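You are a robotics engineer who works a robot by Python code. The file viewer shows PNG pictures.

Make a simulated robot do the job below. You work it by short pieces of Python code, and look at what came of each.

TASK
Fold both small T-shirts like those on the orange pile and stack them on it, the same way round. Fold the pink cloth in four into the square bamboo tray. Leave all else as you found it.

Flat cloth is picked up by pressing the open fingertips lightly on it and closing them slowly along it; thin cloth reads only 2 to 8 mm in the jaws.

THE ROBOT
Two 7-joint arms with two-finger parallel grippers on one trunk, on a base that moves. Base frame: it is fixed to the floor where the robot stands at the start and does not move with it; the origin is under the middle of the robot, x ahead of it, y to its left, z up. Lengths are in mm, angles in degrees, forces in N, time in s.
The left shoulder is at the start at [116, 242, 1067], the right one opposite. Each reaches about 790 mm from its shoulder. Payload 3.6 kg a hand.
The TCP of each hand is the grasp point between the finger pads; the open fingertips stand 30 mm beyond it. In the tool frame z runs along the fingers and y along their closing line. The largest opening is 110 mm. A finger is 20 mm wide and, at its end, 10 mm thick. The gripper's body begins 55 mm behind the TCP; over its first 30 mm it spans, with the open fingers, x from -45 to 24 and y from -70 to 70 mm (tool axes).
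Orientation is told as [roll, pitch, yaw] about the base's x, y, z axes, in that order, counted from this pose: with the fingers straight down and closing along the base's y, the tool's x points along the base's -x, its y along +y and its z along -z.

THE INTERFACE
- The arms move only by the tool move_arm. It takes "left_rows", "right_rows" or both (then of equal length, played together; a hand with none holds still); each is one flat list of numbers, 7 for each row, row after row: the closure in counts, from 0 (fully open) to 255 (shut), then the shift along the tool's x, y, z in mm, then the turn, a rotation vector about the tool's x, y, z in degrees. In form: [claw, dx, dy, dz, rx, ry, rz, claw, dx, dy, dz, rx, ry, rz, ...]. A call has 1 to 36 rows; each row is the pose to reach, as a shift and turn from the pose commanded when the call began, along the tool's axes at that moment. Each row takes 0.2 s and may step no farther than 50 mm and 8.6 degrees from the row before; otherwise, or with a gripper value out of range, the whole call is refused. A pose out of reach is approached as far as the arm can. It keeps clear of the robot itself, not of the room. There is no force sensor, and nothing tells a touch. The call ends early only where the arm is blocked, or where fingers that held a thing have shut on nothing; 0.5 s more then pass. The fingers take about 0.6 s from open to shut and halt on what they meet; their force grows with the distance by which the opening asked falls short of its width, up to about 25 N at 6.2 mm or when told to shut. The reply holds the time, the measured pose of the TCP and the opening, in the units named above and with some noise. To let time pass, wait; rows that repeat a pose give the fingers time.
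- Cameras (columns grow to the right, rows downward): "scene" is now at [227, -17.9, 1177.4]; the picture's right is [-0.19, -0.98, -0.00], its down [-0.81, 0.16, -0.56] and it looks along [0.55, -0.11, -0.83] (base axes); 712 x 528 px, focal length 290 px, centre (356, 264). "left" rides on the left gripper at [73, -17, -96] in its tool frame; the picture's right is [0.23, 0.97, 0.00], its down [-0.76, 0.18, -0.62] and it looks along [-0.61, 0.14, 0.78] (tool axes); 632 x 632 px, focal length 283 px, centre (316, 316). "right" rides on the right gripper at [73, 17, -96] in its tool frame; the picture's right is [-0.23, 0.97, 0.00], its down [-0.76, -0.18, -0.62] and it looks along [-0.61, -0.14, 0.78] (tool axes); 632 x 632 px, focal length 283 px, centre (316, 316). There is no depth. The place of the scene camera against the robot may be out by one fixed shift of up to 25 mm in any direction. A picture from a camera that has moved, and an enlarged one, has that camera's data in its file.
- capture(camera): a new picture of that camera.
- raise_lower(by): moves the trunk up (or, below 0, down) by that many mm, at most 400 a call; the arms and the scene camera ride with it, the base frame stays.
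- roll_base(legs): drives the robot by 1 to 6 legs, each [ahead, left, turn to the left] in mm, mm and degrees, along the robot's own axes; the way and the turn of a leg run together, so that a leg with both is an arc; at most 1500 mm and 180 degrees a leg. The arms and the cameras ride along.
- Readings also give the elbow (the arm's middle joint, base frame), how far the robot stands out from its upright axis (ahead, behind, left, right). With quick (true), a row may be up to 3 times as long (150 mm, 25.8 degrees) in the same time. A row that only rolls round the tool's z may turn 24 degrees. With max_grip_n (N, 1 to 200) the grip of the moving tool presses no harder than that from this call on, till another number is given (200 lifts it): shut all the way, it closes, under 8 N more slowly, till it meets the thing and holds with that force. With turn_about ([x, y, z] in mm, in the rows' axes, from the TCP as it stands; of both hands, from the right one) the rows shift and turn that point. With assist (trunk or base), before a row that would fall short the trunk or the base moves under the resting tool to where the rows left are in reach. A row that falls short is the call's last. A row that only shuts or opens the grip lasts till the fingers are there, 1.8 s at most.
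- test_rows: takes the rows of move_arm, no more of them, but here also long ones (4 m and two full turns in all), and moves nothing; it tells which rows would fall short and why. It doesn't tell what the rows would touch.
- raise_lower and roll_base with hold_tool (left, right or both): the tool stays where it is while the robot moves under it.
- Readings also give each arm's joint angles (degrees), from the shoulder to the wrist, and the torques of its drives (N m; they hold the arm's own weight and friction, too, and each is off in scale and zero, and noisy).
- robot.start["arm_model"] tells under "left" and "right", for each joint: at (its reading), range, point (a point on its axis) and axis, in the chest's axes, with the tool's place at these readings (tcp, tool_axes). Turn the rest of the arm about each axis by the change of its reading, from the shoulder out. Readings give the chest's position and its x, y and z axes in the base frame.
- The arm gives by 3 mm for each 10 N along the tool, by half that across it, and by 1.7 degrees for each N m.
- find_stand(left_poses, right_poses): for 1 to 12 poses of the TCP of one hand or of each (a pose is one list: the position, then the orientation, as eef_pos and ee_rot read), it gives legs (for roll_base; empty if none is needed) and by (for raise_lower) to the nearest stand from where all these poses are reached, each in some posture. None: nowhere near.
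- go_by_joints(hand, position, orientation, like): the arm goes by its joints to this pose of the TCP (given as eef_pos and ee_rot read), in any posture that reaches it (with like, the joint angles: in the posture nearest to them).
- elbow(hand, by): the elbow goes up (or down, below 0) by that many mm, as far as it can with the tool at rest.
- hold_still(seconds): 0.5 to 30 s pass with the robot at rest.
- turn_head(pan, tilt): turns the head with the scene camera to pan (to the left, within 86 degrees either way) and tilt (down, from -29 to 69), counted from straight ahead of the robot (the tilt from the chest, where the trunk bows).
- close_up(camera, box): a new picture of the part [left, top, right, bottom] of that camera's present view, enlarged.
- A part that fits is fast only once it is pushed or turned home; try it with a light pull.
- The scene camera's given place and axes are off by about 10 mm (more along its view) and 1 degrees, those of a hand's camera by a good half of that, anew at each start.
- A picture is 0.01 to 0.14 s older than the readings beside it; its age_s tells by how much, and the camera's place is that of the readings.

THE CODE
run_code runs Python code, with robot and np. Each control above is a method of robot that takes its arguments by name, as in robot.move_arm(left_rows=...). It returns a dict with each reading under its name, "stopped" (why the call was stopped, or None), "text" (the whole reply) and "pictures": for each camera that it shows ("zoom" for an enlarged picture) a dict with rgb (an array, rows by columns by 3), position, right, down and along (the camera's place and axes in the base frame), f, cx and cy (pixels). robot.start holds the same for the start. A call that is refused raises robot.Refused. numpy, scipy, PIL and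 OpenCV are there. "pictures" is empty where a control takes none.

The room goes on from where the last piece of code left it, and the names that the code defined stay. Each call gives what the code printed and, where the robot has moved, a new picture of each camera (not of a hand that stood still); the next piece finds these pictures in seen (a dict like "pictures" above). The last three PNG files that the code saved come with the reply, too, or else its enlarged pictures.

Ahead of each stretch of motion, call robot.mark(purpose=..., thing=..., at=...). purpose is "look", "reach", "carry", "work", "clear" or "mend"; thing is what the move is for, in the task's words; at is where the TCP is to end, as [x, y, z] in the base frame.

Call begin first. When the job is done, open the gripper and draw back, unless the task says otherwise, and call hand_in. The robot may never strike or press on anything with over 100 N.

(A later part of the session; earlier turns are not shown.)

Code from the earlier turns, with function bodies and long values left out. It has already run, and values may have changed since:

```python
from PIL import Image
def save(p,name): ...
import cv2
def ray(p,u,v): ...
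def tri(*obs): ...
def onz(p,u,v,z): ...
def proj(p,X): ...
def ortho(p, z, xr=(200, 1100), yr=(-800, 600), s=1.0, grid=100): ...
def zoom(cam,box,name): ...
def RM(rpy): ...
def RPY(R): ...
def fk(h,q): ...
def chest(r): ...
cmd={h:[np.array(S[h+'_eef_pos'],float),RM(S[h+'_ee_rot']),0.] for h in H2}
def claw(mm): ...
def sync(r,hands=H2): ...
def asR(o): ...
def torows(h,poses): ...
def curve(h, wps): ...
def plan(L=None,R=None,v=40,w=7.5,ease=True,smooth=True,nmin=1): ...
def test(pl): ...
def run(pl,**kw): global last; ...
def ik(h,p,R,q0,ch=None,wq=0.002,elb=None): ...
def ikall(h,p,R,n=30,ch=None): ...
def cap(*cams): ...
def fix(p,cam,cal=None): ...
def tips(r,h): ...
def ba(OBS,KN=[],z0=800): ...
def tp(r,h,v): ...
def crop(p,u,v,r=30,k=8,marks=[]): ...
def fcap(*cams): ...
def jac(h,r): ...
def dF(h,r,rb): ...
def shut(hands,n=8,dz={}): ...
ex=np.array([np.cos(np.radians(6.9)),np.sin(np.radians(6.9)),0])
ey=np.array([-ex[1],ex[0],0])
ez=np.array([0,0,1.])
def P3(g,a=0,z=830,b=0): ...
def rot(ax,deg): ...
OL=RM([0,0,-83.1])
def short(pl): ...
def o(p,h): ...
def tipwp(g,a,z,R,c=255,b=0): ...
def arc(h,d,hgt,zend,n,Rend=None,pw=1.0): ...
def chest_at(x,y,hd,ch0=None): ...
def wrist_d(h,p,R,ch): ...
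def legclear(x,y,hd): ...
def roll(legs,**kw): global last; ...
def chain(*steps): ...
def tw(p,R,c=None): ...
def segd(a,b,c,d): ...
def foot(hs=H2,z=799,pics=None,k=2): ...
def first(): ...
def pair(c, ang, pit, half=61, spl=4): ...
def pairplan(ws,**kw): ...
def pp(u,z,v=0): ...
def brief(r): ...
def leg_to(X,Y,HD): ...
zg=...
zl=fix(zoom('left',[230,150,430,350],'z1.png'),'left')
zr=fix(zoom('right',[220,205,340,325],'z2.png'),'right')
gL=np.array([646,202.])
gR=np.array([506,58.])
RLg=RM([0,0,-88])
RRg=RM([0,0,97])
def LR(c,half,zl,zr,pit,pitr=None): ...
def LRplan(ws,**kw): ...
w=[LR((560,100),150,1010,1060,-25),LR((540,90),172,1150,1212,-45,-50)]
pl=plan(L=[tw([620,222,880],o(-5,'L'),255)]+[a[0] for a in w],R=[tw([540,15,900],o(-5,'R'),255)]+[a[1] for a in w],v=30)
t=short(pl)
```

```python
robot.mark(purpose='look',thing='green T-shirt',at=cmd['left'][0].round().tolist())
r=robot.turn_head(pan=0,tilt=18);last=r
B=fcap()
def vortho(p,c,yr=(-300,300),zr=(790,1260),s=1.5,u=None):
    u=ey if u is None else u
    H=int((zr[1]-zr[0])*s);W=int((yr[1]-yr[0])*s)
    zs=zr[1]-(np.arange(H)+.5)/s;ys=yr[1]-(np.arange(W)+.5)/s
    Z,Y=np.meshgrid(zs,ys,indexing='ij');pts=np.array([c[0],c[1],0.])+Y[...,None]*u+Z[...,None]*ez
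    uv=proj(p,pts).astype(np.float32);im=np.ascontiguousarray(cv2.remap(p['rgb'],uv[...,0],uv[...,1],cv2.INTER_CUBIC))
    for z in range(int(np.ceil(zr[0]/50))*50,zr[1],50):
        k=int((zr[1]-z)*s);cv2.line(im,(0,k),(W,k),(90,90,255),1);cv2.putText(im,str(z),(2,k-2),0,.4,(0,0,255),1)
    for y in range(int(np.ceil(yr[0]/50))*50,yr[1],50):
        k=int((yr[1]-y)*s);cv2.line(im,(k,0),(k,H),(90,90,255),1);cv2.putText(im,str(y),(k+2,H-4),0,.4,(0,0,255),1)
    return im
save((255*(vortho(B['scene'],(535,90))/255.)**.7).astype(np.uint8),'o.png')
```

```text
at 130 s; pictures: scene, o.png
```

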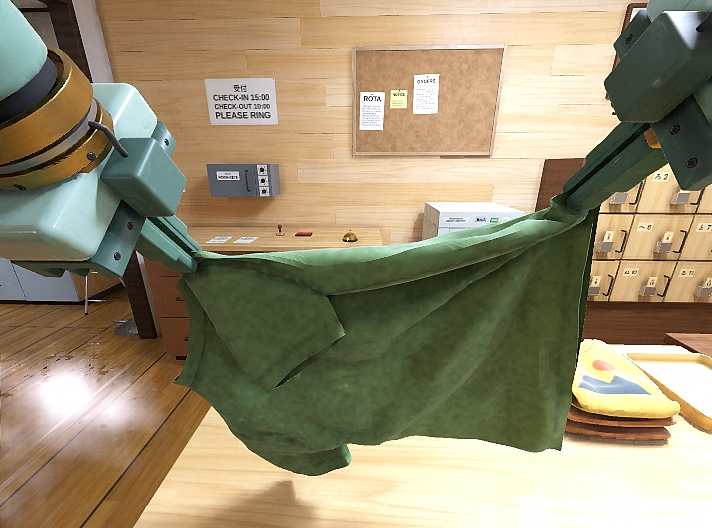

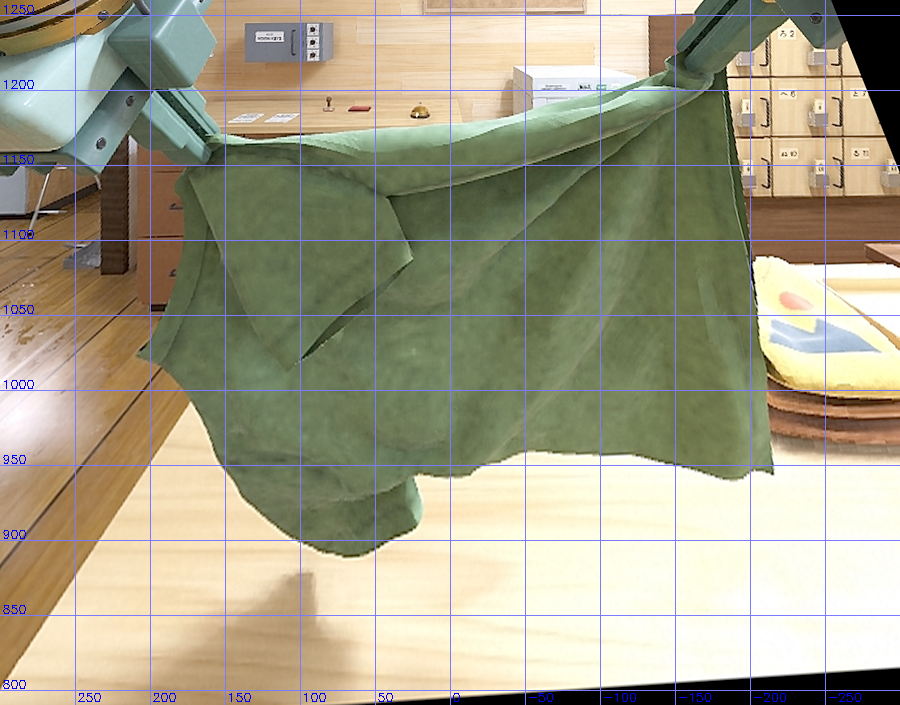

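```python
print('hem low',tri((B['scene'],562,450),(B['right'],573,85)),'collar low',tri((B['scene'],175,381),(B['left'],162,114)),'sleeve tip',tri((B['scene'],273,389),(B['left'],142,301)))
print(tp(last,'left',[0,0,30]).round(),tp(last,'right',[0,0,30]).round())
def gam(name,g=.6):
    im=np.array(Image.open(name));save((255*(im/255.)**g).astype(np.uint8),name)
zoom('scene',[200,380,400,510],'z1.png');gam('z1.png');zoom('right',[290,60,600,370],'z2.png');gam('z2.png');zoom('scene',[480,160,640,280],'z3.png');gam('z3.png')
```

```text
hem low (array([ 548.2, -118.3,  957.3]), [1.1, 1.1]) collar low (array([ 503.5,  291.4, 1028.3]), [2.3, 2.3]) sleeve tip (array([ 487. ,  175.7, 1046.8]), [4.7, 4.7])
[ 519.  261. 1150.] [ 561.  -81. 1212.]
at 130 s; pictures: z1.png, z2.png, z3.png
```

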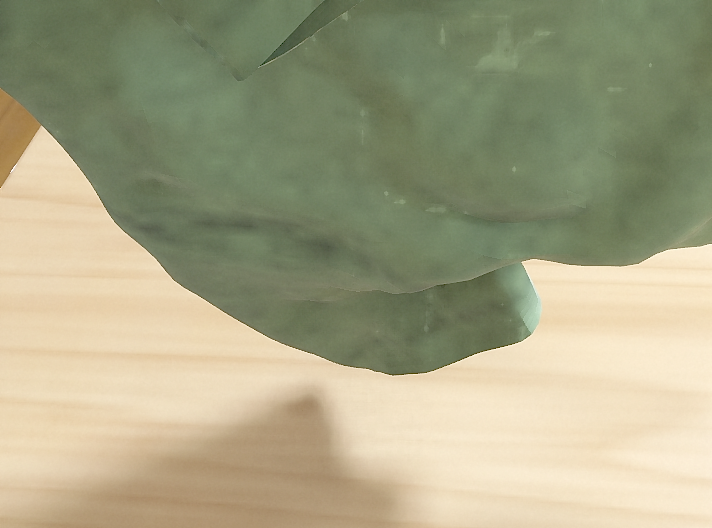

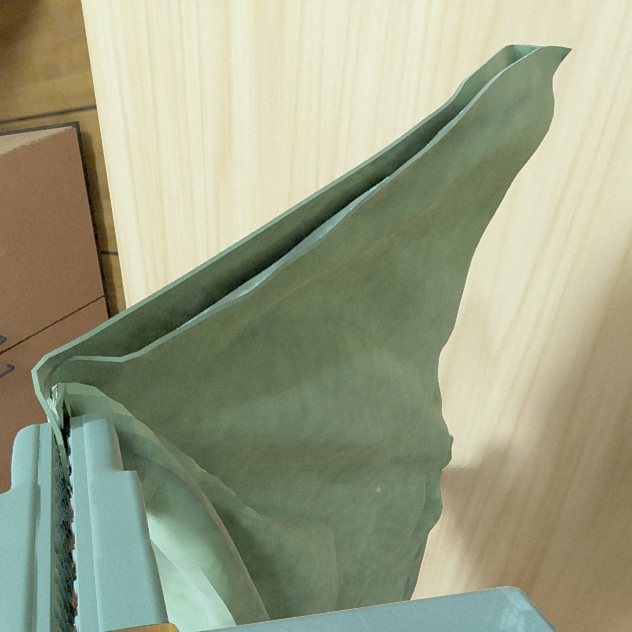

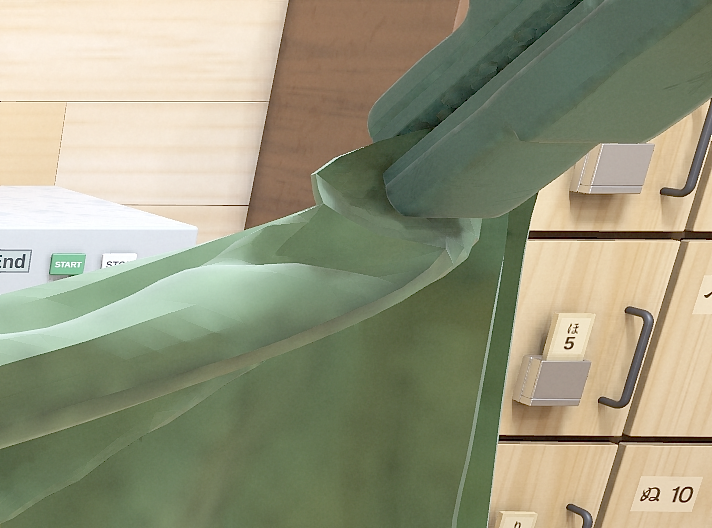

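```python
r=robot.turn_head(pan=0,tilt=50);last=r
C0=np.array([540,90,0.])
def LR2(aL,zL,aR,zR,pL,pR,half=177):
    return tw(C0+aL*ex+half*ey+zL*ez,o(pL,'L'),255),tw(C0+aR*ex-half*ey+zR*ez,o(pR,'R'),255)
def LR2plan(ws,**kw):
    W=[LR2(*w) for w in ws];return plan(L=[w[0] for w in W],R=[w[1] for w in W],**kw)
ws=[(-110,1135,-110,1187,-33,-38),(-158,1105,-158,1157,-27,-32),(-150,1076,-150,1128,-26,-31),(-65,1070,-65,1122,-28,-32),(-20,1035,-20,1087,-28,-32)]
ws2=[(70,940,72,992,-24,-32),(160,850,178,892,-20,-32),(192,818,228,838,-18,-32),(205,809,254,811,-18,-32)]
al,parts=chain(lambda:LR2plan(ws,v=26),lambda:LR2plan(ws2,v=26))
t=short(al);print(t)
robot.mark(purpose='work',thing='green T-shirt',at=al['left'][-1][0].round().tolist())
if 'every row' in t: r=run(parts[0])
```

```text
every row is in reach
t=135.0 | left [485.6, 261.1, 1060.8] [27.8, 0.1, -83.3] open 4.6 err [ 0.7 -0.5 -0.7]| right [525.2, -90.0, 1112.3] [-32.0, 0.1, 96.9] open 2.7 err [-0.4  0.  -0.1] 
   elbows [303.0, 511.0, 1146.0] [397.9, -378.1, 1190.2]
at 135 s; pictures: scene, right, left
```

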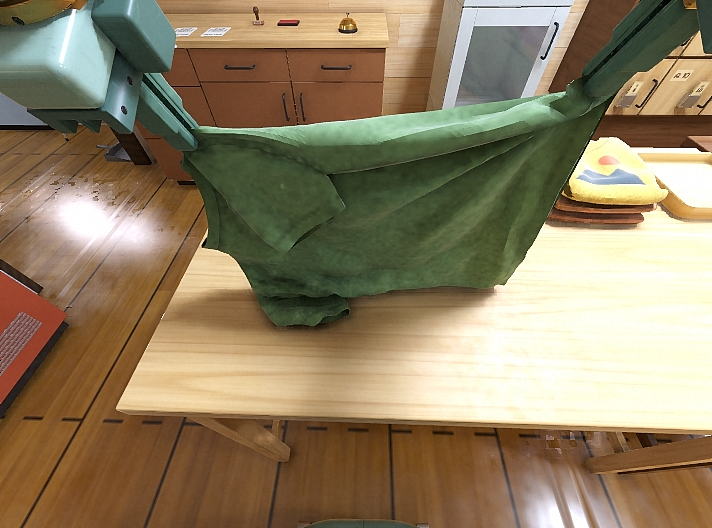

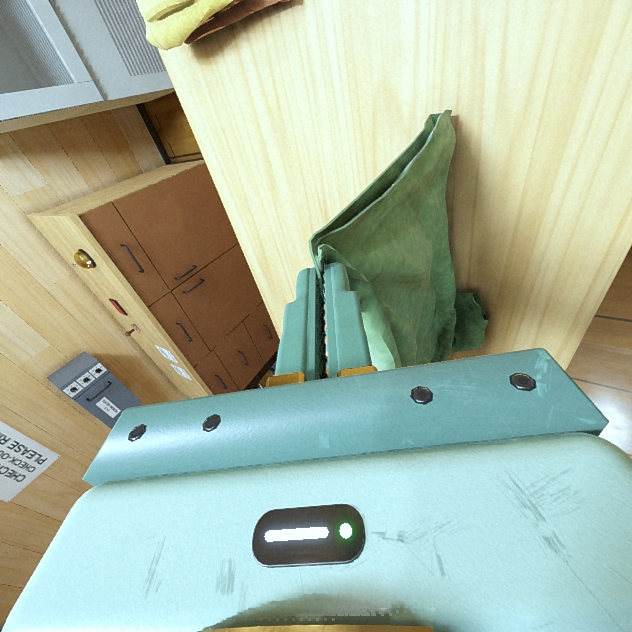

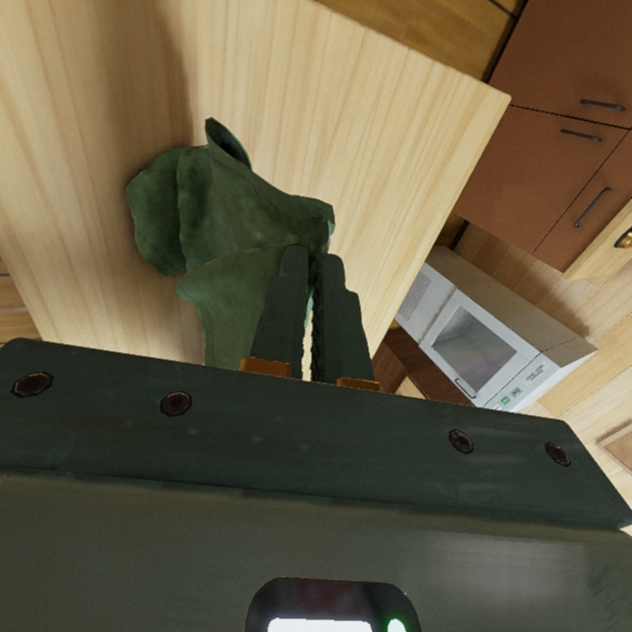

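```python
r=run(parts[1])
z=fix(zoom('scene',[215,120,535,350],'z1.png'),'scene')
save(ortho(z,803,xr=(350,900),yr=(-200,400),s=1.5,grid=50),'o.png')
```

```text
t=140.3 | left [712.3, 288.4, 837.8] [18.1, 0.1, -83.2] open 4.6 err [-0.7 -0.8  0.3]| right [797.0, -57.4, 836.7] [-32.0, 0.2, 97.1] open 3.0 err [-0.6 -0.3  0.3] 
   elbows [390.0, 400.1, 999.0] [474.2, -254.0, 1006.9]
at 140 s; pictures: scene, right, left, z1.png, o.png
```

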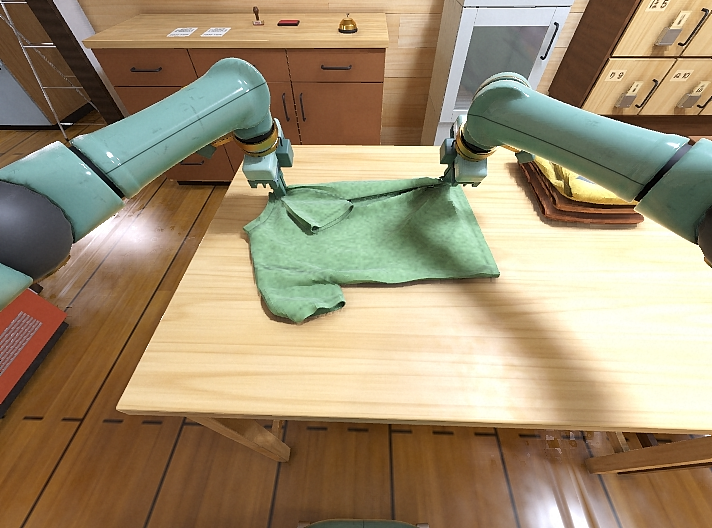

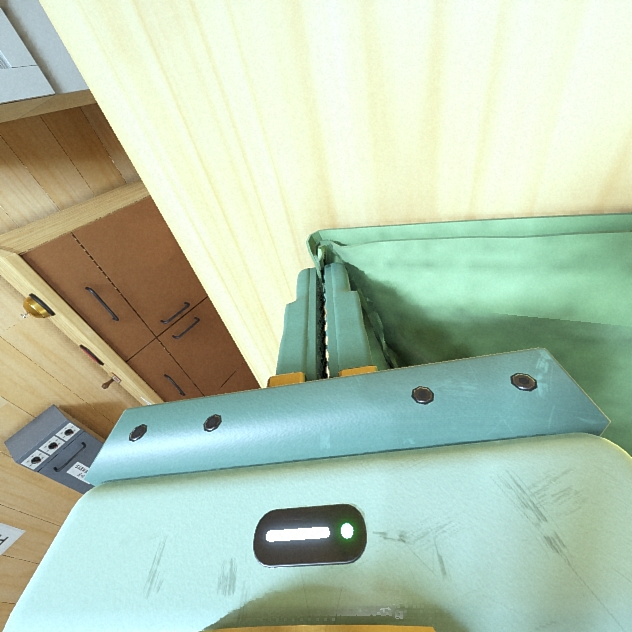

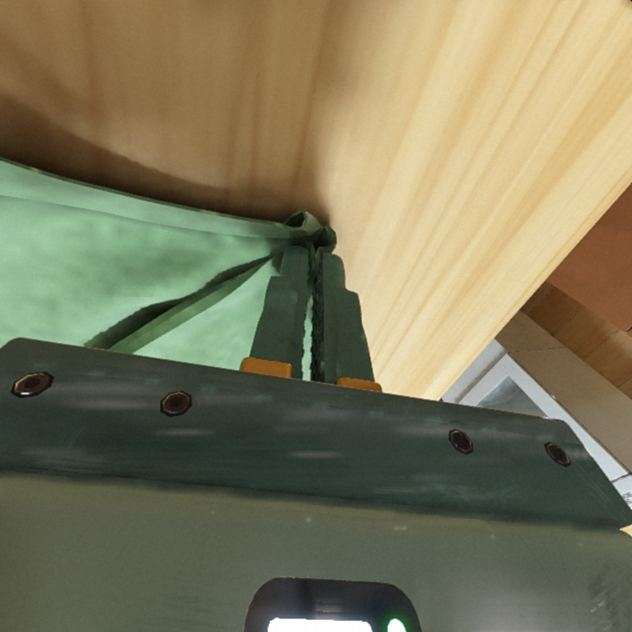

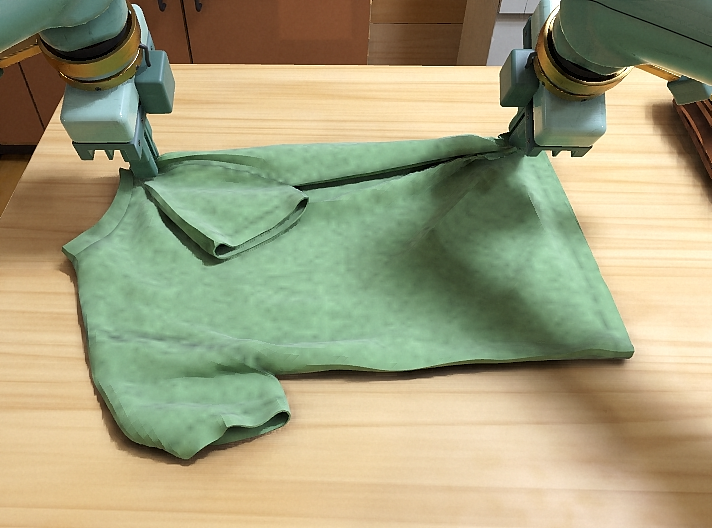

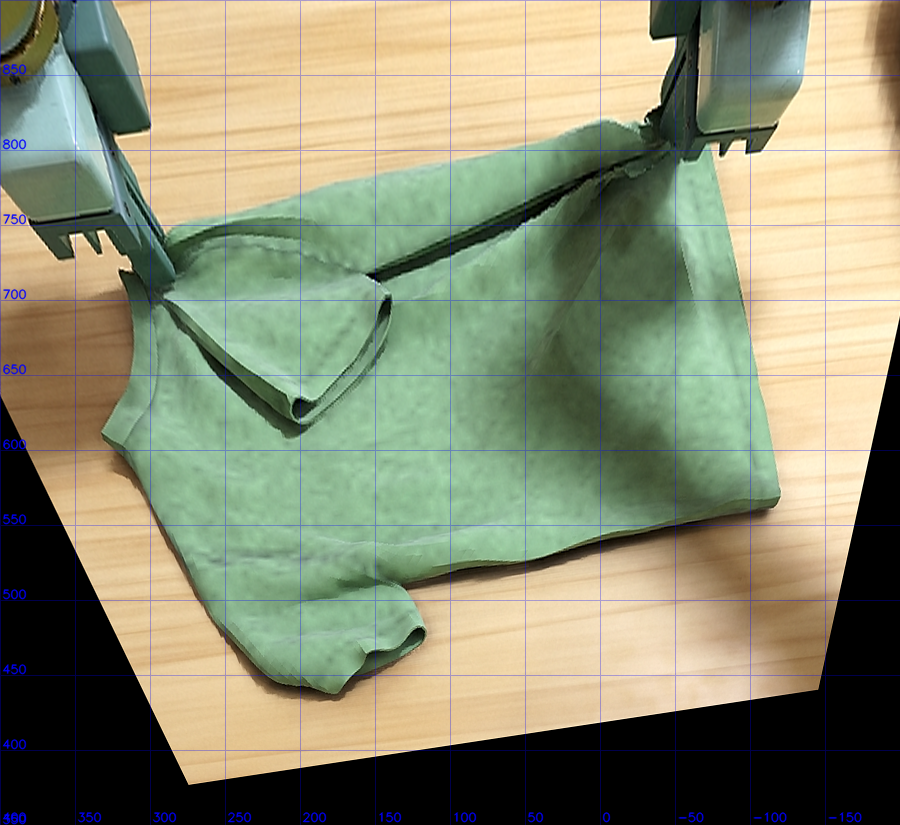

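```python
e2=np.array([np.cos(np.radians(11)),np.sin(np.radians(11)),0])
pl={'right':arc('right',-54*e2,22,812,8,o(-38,'R'))}
p,R,c=cmd['left'];pl['left']=[(p,R,255)]*8
def rel():
    out={}
    p,R,c=cmd['left'];out['left']=[(p+ez+3*ex,R,claw(16)),(p+3*ez+6*ex,R,claw(32))]+[(p+3*ez+8*ex+d*ez-.15*d*ex,R,claw(36)) for d in (10,28,52,80)]
    p,R,c=cmd['right'];out['right']=[(p+3*ez,R,claw(16)),(p+7*ez-3*e2,R,claw(30))]+[(p+7*ez-3*e2-d*R[:,2]+.25*d*ez,R,claw(34)) for d in (10,28,50,72)]
    return out
al,parts=chain(lambda:pl,rel);t=short(al);print(t)
if 'every row' in t:
    r=run(parts[0])
    z=fix(zoom('scene',[215,120,535,350],'z1.png'),'scene')
    save(ortho(z,805,xr=(350,900),yr=(-200,400),s=1.5,grid=50),'o.png')
```

```text
every row is in reach
t=142.4 | left [712.4, 288.5, 837.6] [18.1, 0.1, -83.1] open 4.6 err [-0.6 -0.7  0.1]| right [741.6, -67.8, 835.1] [-37.8, 0.1, 97.0] open 2.7 err [-0.5 -0.1 -0.5] 
   elbows [390.0, 400.0, 997.9] [454.0, -315.1, 994.8]
at 142 s; pictures: scene, right, z1.png, o.png
```

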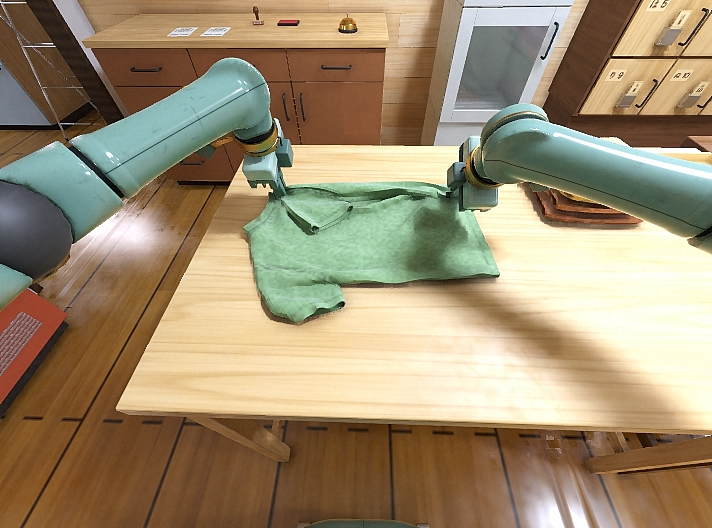

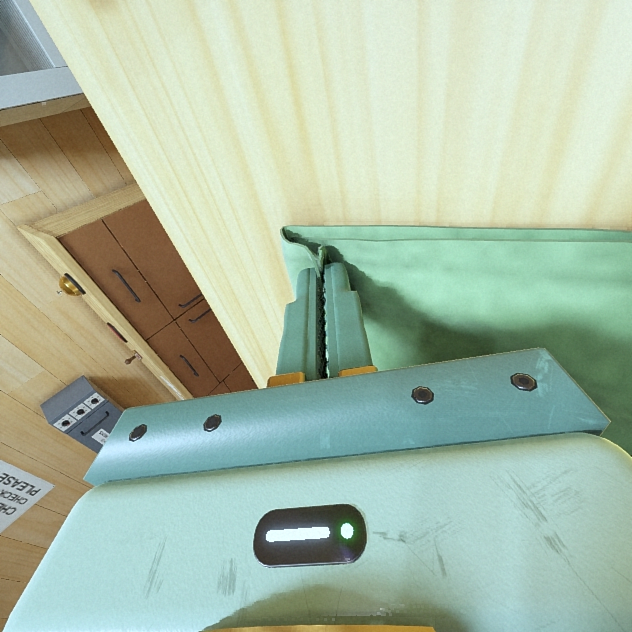

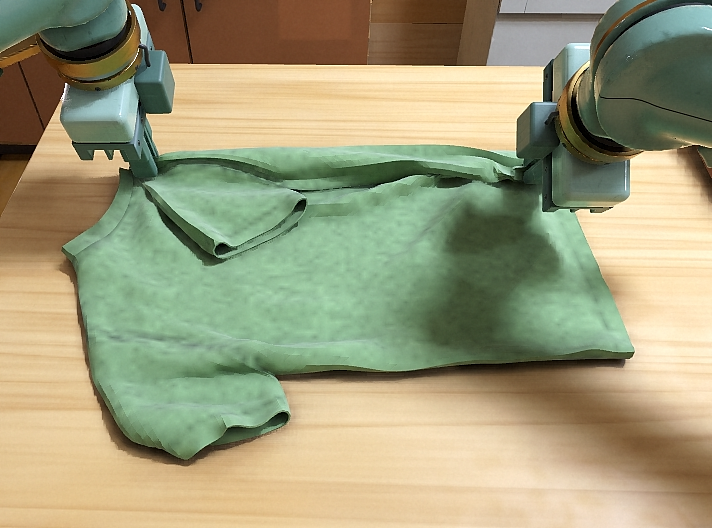

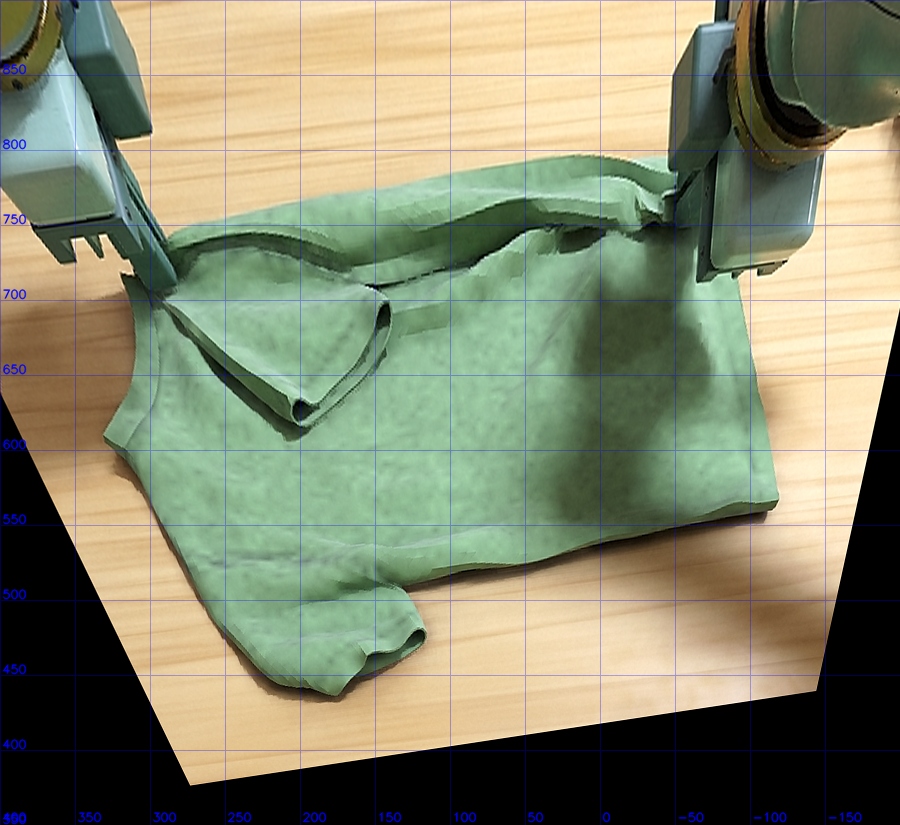

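```python
def s1():
    p,R,c=cmd['right'];pL=tuple(cmd['left'])
    return {'right':[(p-6*e2+3*ez,R,255),(p-12*e2+2*ez,R,255),(p-15*e2,R,255)],'left':[pL]*3}
al,parts=chain(s1,rel);t=short(al);print(t)
robot.mark(purpose='clear',thing='green T-shirt',at=al['left'][-1][0].round().tolist())
if 'every row' in t:
    r=run(al)
    z=fix(zoom('scene',[215,120,535,350],'z1.png'),'scene')
    save(ortho(z,805,xr=(350,900),yr=(-200,400),s=1.5,grid=50),'o.png')
```

```text
every row is in reach
t=144.6 | left [708.8, 288.5, 920.4] [18.1, 0.1, -83.0] open 36.1 err [-0.3 -0.3 -0.1]| right [680.3, -76.5, 917.4] [-37.9, -0.2, 96.9] open 33.8 err [-0.1 -0.   0. ] 
   elbows [394.9, 404.0, 1038.0] [444.1, -353.1, 1037.9]
at 145 s; pictures: scene, right, left, z1.png, o.png
```

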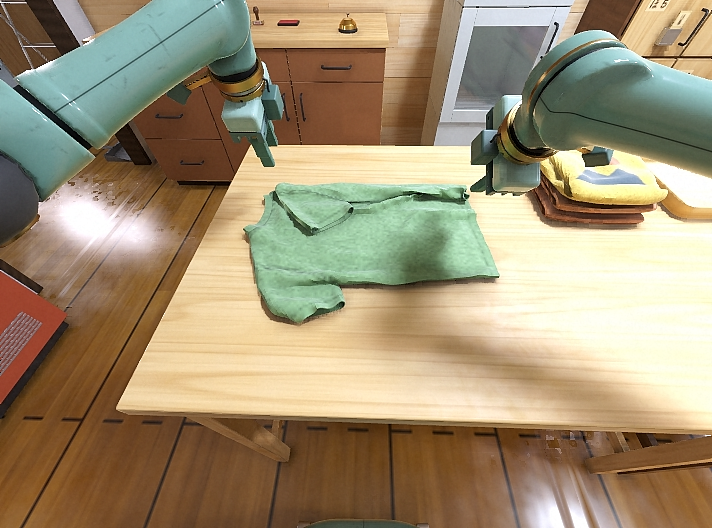

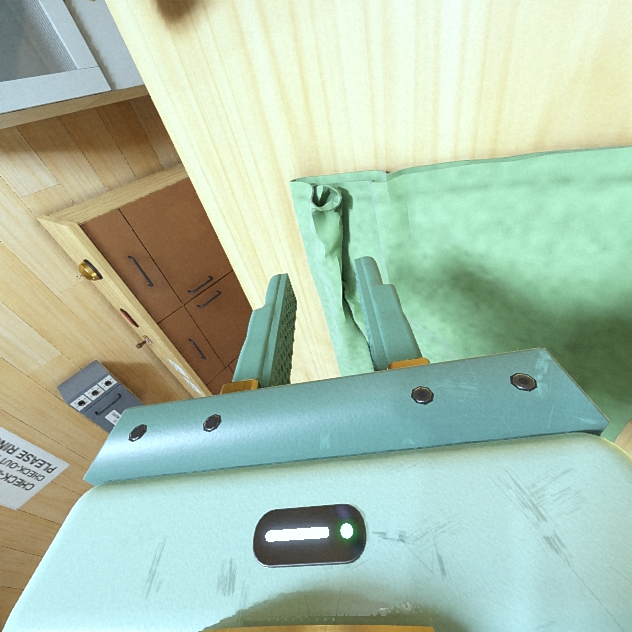

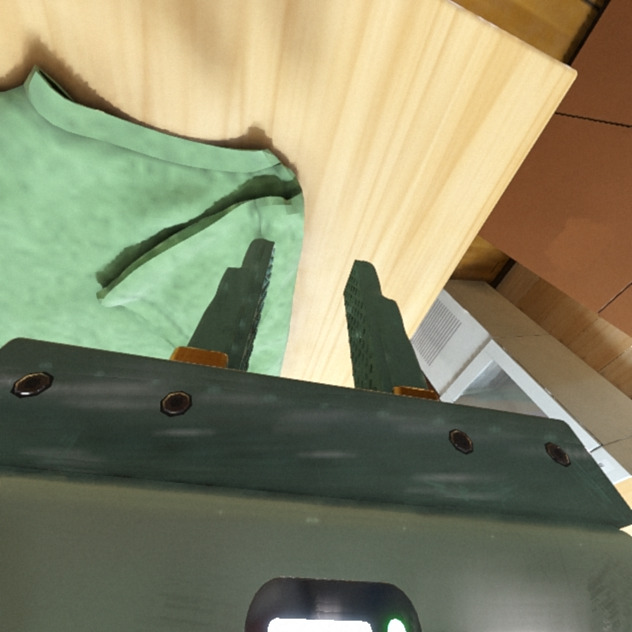

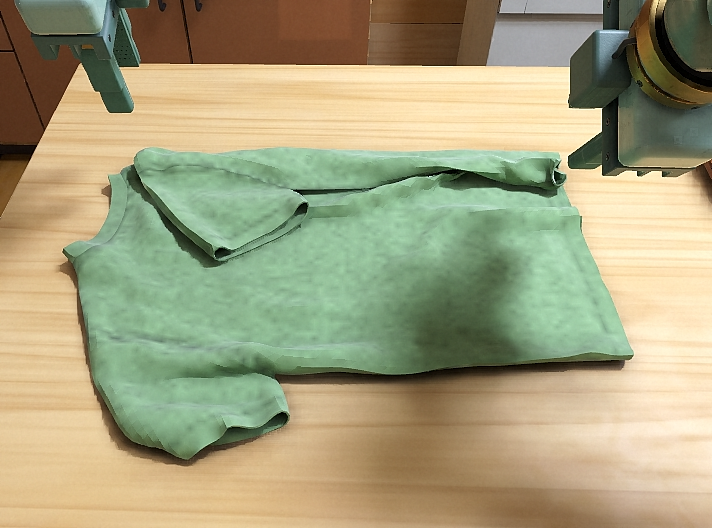

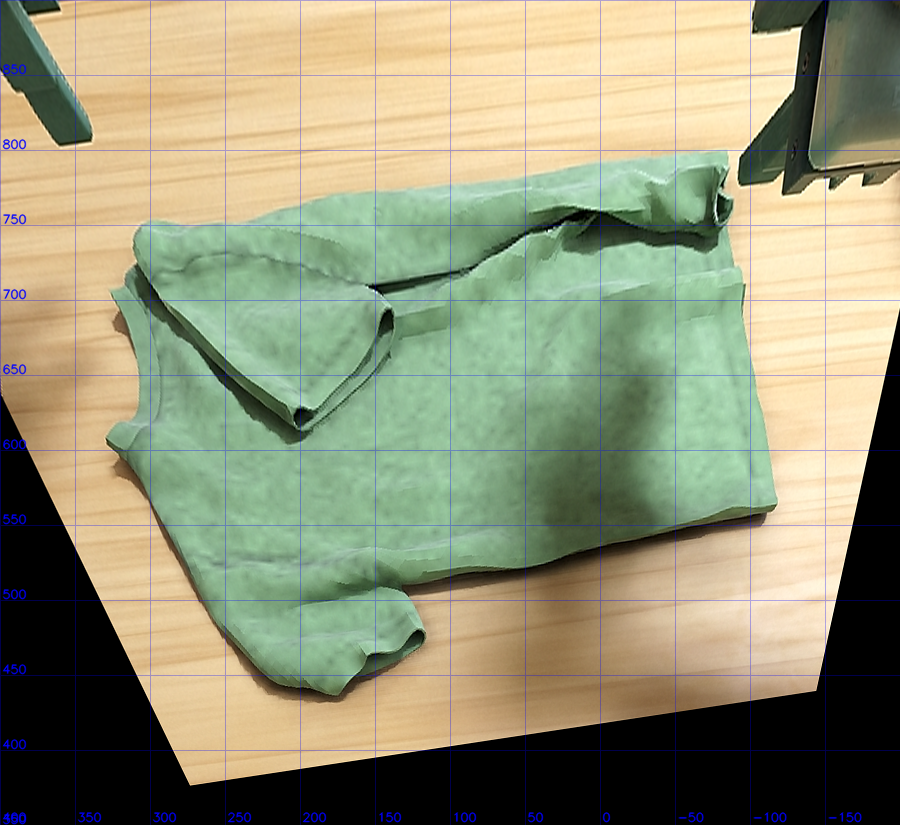

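```python
gL=np.array([459,190.]);gR=np.array([571,-99.])
robot.mark(purpose='reach',thing='green T-shirt',at=[459,190,828])
ORg=RM([0,0,100])
pl=plan(L=[([510,212,905],o(-3,'L'),claw(46)),([*gL,865],OL,claw(46))],R=[([600,-95,900],o(-10,'R'),claw(38)),([*gR,865],ORg,claw(38))],v=38)
t=short(pl);print(t)
if 'every row' in t: rb=run(pl);B=foot(z=801)
```

```text
every row is in reach
t=146.8 | left [458.2, 189.7, 864.7] [0.0, -0.2, -83.0] open 45.2 err [-0.8 -0.3 -0.3]| right [571.3, -100.0, 864.7] [0.2, -0.2, 99.8] open 36.9 err [ 0.3 -1.  -0.3] 
   elbows [360.9, 463.0, 1036.0] [440.9, -358.9, 1050.9]
at 147 s; pictures: scene, right, left, z_left.png, z_right.png
```

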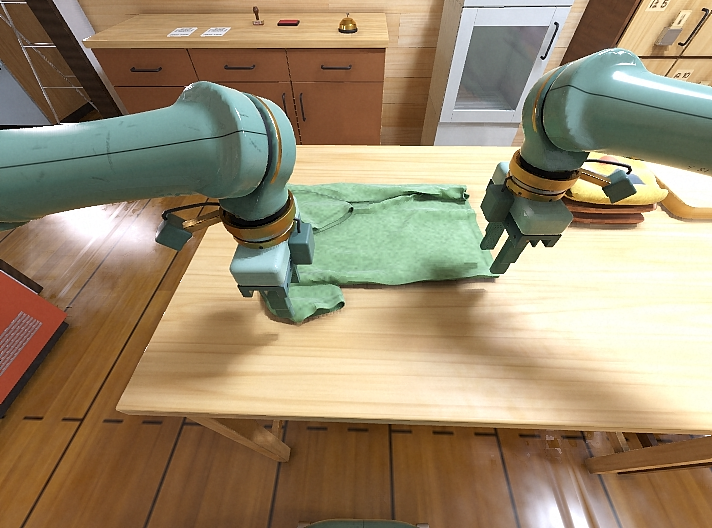

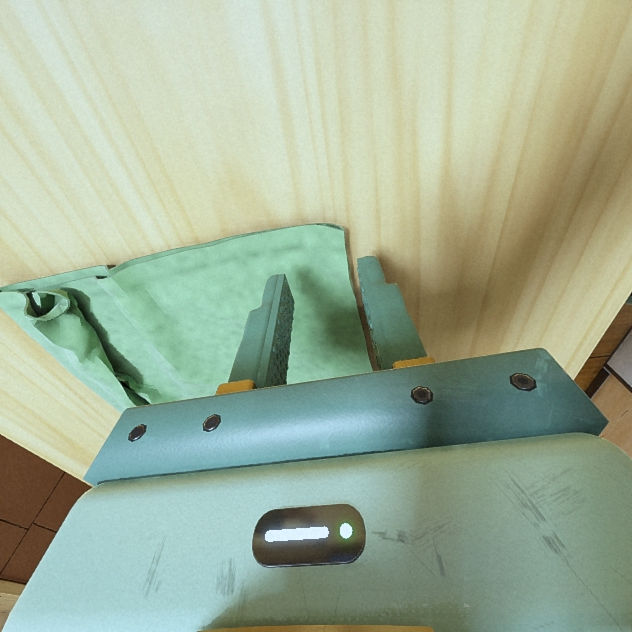

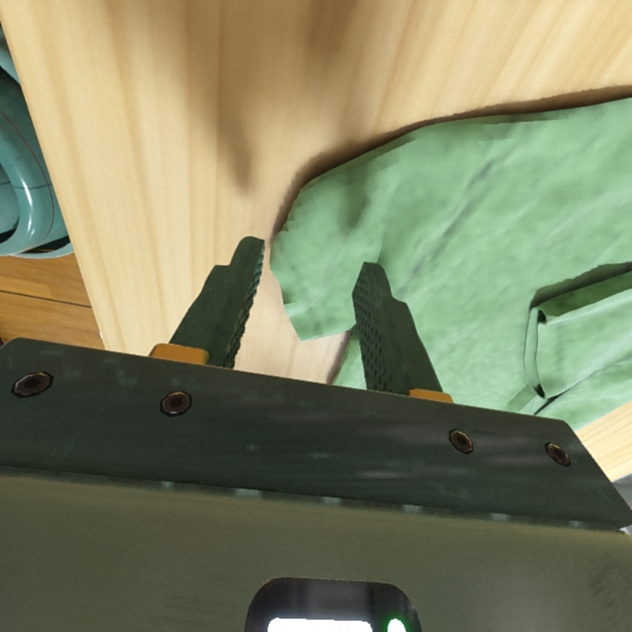

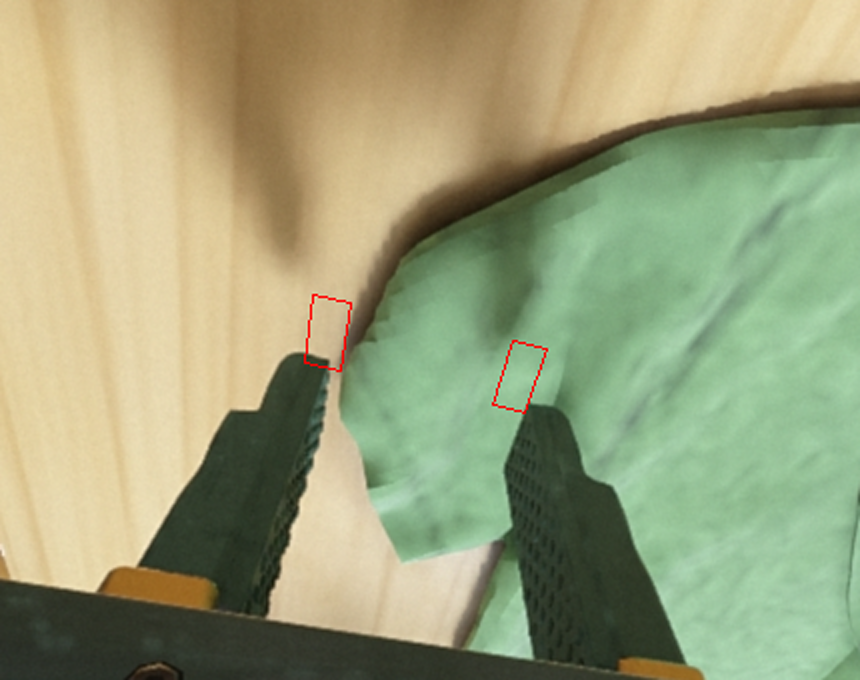

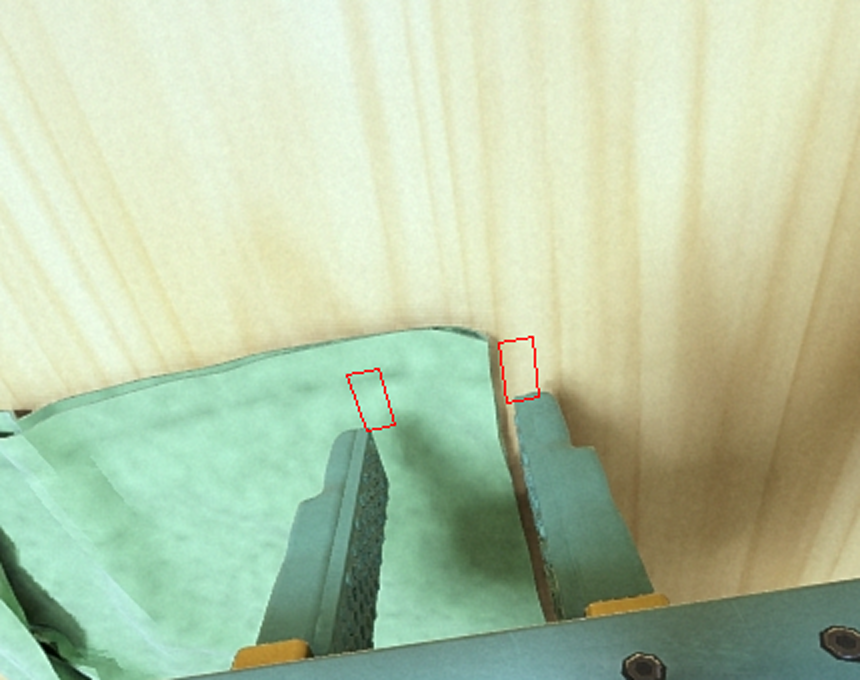

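```python
gL=np.array([457,190.]);gR=np.array([570,-99.])
r=run(plan(L=[([*gL,827],OL,None)],R=[([*gR,828.5],ORg,None)],v=14))
r=run(plan(L=[(P3(gL,12,827),None,255)],R=[(P3(gR,13,828.5),None,255)],nmin=8,ease=False))
zoom('right',[250,200,400,350],'z1.png');zoom('left',[240,180,390,330],'z2.png')
```

```text
t=148.1 | left [456.8, 189.3, 829.6] [0.3, -0.3, -83.1] open 45.2 err [-0.2 -0.7  2.6]| right [569.8, -99.2, 831.0] [-0.1, -0.2, 99.8] open 36.9 err [-0.2 -0.2  2.5] 
   elbows [357.0, 462.0, 1007.0] [439.9, -358.0, 1031.2]
t=150.1 | left [467.2, 190.0, 829.5] [0.3, -0.2, -83.1] open 5.3 err [-1.7 -1.4  2.5]| right [581.1, -97.3, 831.1] [-0.3, -0.1, 99.9] open 4.2 err [-1.8  0.1  2.6] 
   elbows [358.9, 459.1, 1007.0] [443.0, -351.9, 1030.0]
at 150 s; pictures: scene, right, left, z1.png, z2.png
```

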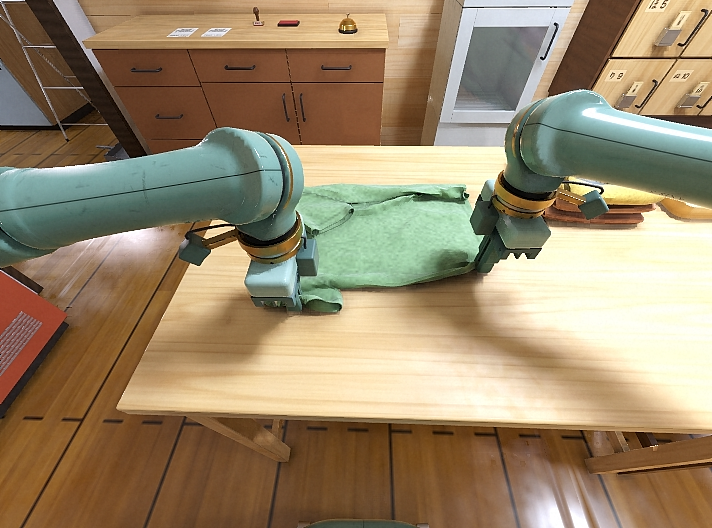

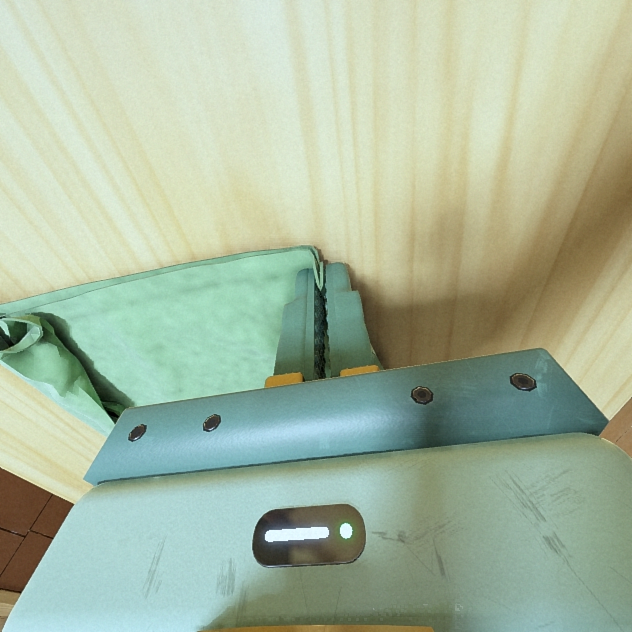

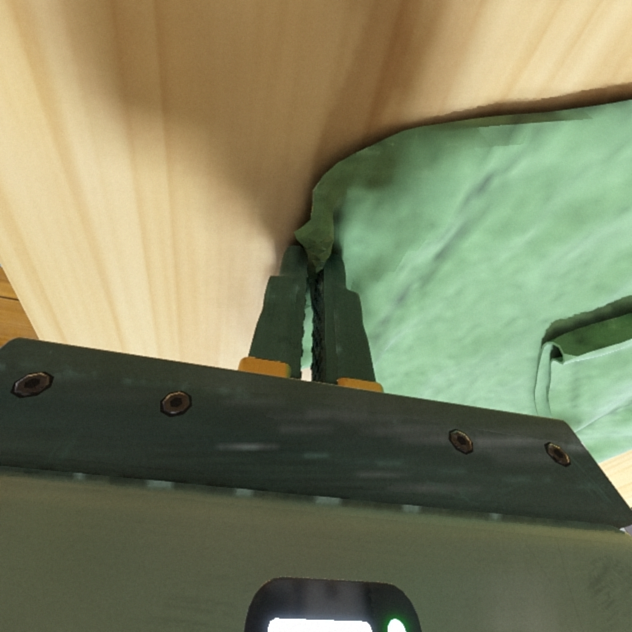

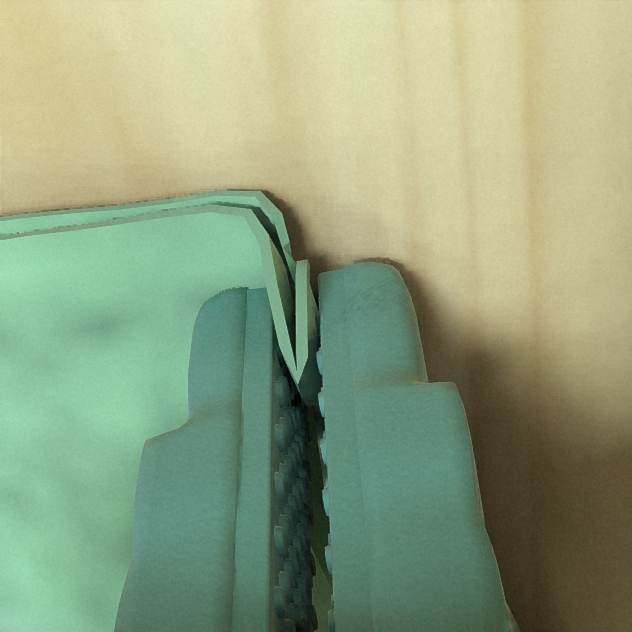

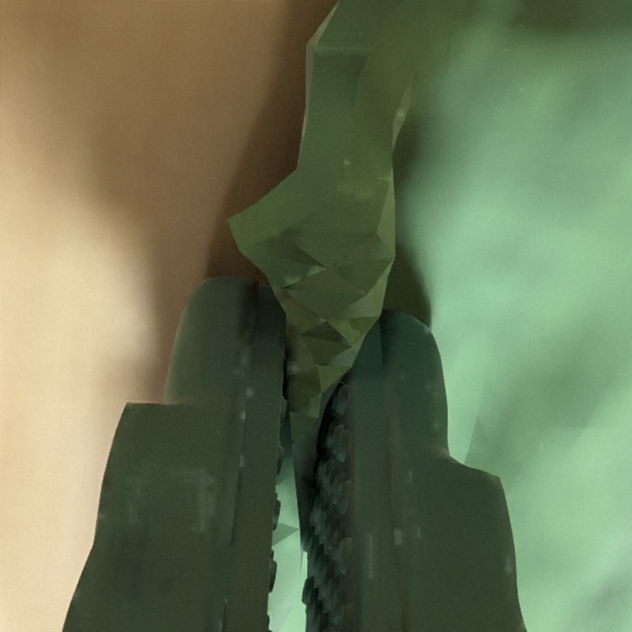

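```python
pl={'left':arc('left',208*ex,82,815,15,o(5,'L')),'right':arc('right',65*ex,30,808,15,rot(ey,12)@ORg)}
t=short(pl);print(t)
robot.mark(purpose='work',thing='green T-shirt',at=pl['left'][-1][0].round().tolist())
if 'every row' in t:
    r=run(pl)
    z=fix(zoom('scene',[215,110,535,320],'z1.png'),'scene')
    save(ortho(z,808,xr=(450,900),yr=(-200,400),s=1.5,grid=50),'o.png')
```

```text
every row is in reach
t=153.8 | left [677.7, 216.3, 844.9] [-5.0, 0.2, -83.3] open 5.3 err [-0.3 -0.4  0. ]| right [653.7, -88.9, 837.8] [11.9, -0.9, 99.8] open 4.2 err [ 0.1 -0.   0.5] 
   elbows [419.1, 308.9, 1031.0] [473.9, -274.9, 1037.1]
at 154 s; pictures: scene, right, left, z1.png, o.png
```

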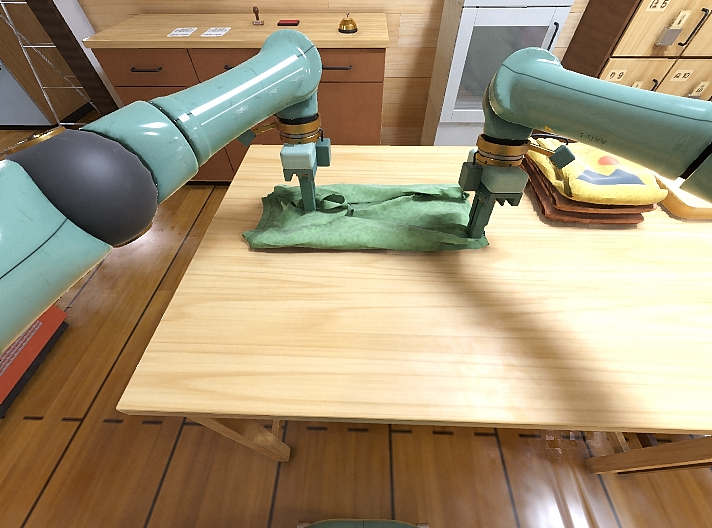

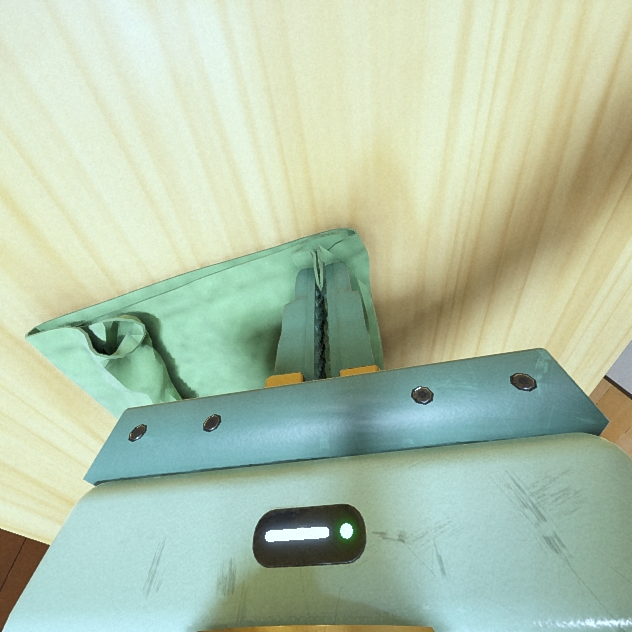

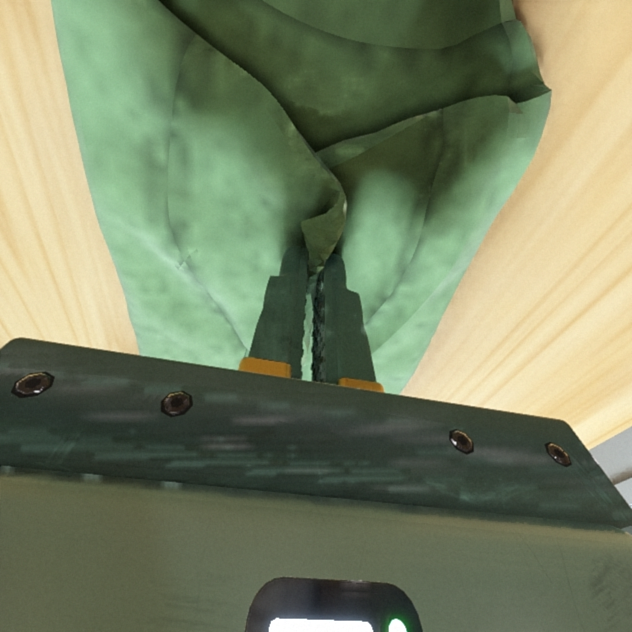

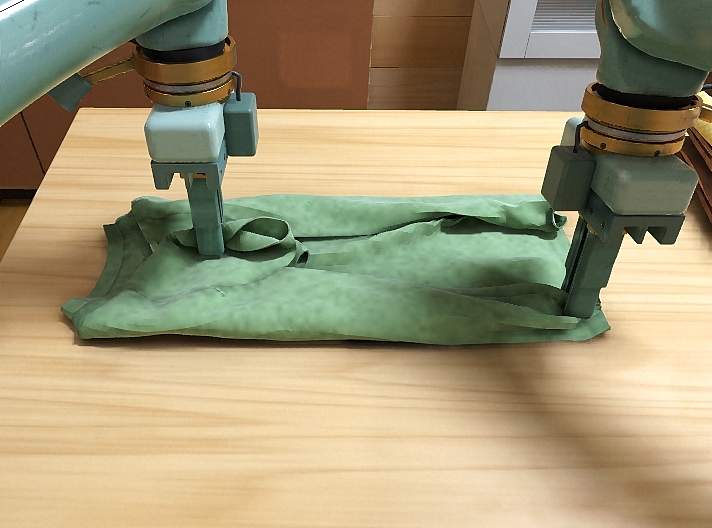

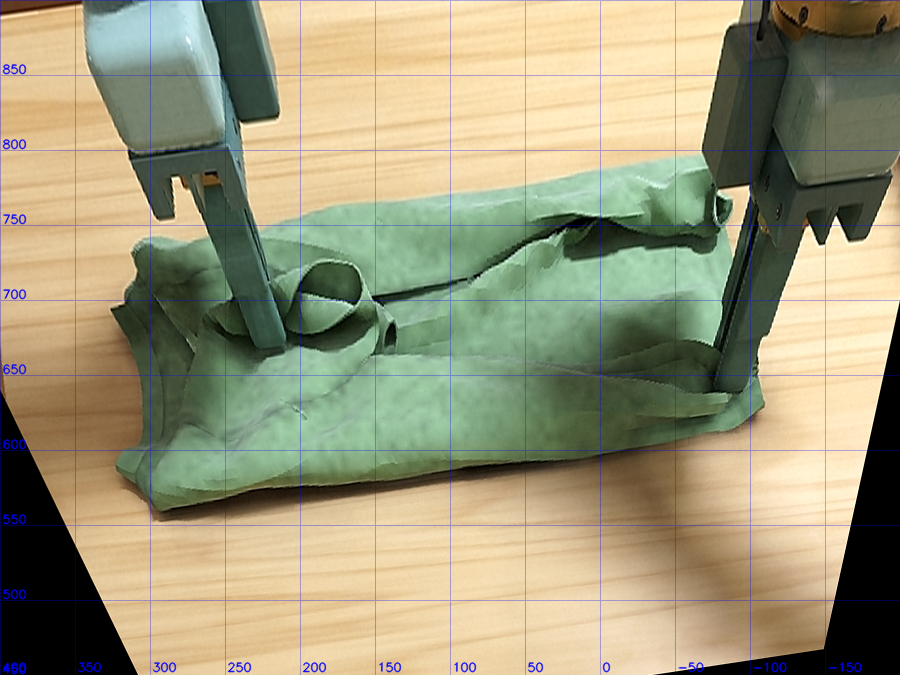

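```python
pl={}
for h,b in(('left',6),('right',10)):
    p,R,c=cmd[h];p=p+b*ex
    pl[h]=[(p-ez,R,255),(p+0*ez+6*ex,R,claw(16)),(p+3*ez+14*ex,R,claw(32)),(p+9*ez+24*ex,R,claw(34)),(p+22*ez+30*ex,R,claw(36)),(p+48*ez+26*ex,R,claw(36)),(p+78*ez+10*ex,R,claw(36))]
p,R,c=pl['left'][-1]
t=short(pl);print(t)
if 'every row' not in t:
    for i in range(7):
        p,R,c=pl['left'][i];pl['left'][i]=tw(p+30*R[:,2],rot(ey,-1.5*(i+1))@R,c)
    t=short(pl);print(t)
robot.mark(purpose='clear',thing='green T-shirt',at=pl['left'][-1][0].round().tolist())
if 'every row' in t:
    r=run(pl)
    z=fix(zoom('scene',[215,110,535,320],'z1.png'),'scene')
    save(ortho(z,808,xr=(450,900),yr=(-200,400),s=1.5,grid=50),'o.png')
```

```text
left hand would fall short: row 3, 4, 5, 6 (row 3: the arm is stretched; short by 6.0 mm and 0.0 degrees; the last pose is in reach with the trunk moved by -50.0 mm
every row is in reach
t=155.9 | left [689.0, 217.9, 923.5] [5.7, 0.0, -83.2] open 35.3 err [ 0.6 -0.1  0.6]| right [673.5, -87.3, 915.4] [11.7, -0.5, 99.7] open 35.3 err [ 0.  -0.8  0.1] 
   elbows [414.9, 344.1, 1062.1] [479.0, -254.9, 1079.9]
at 156 s; pictures: scene, right, left, z1.png, o.png
```

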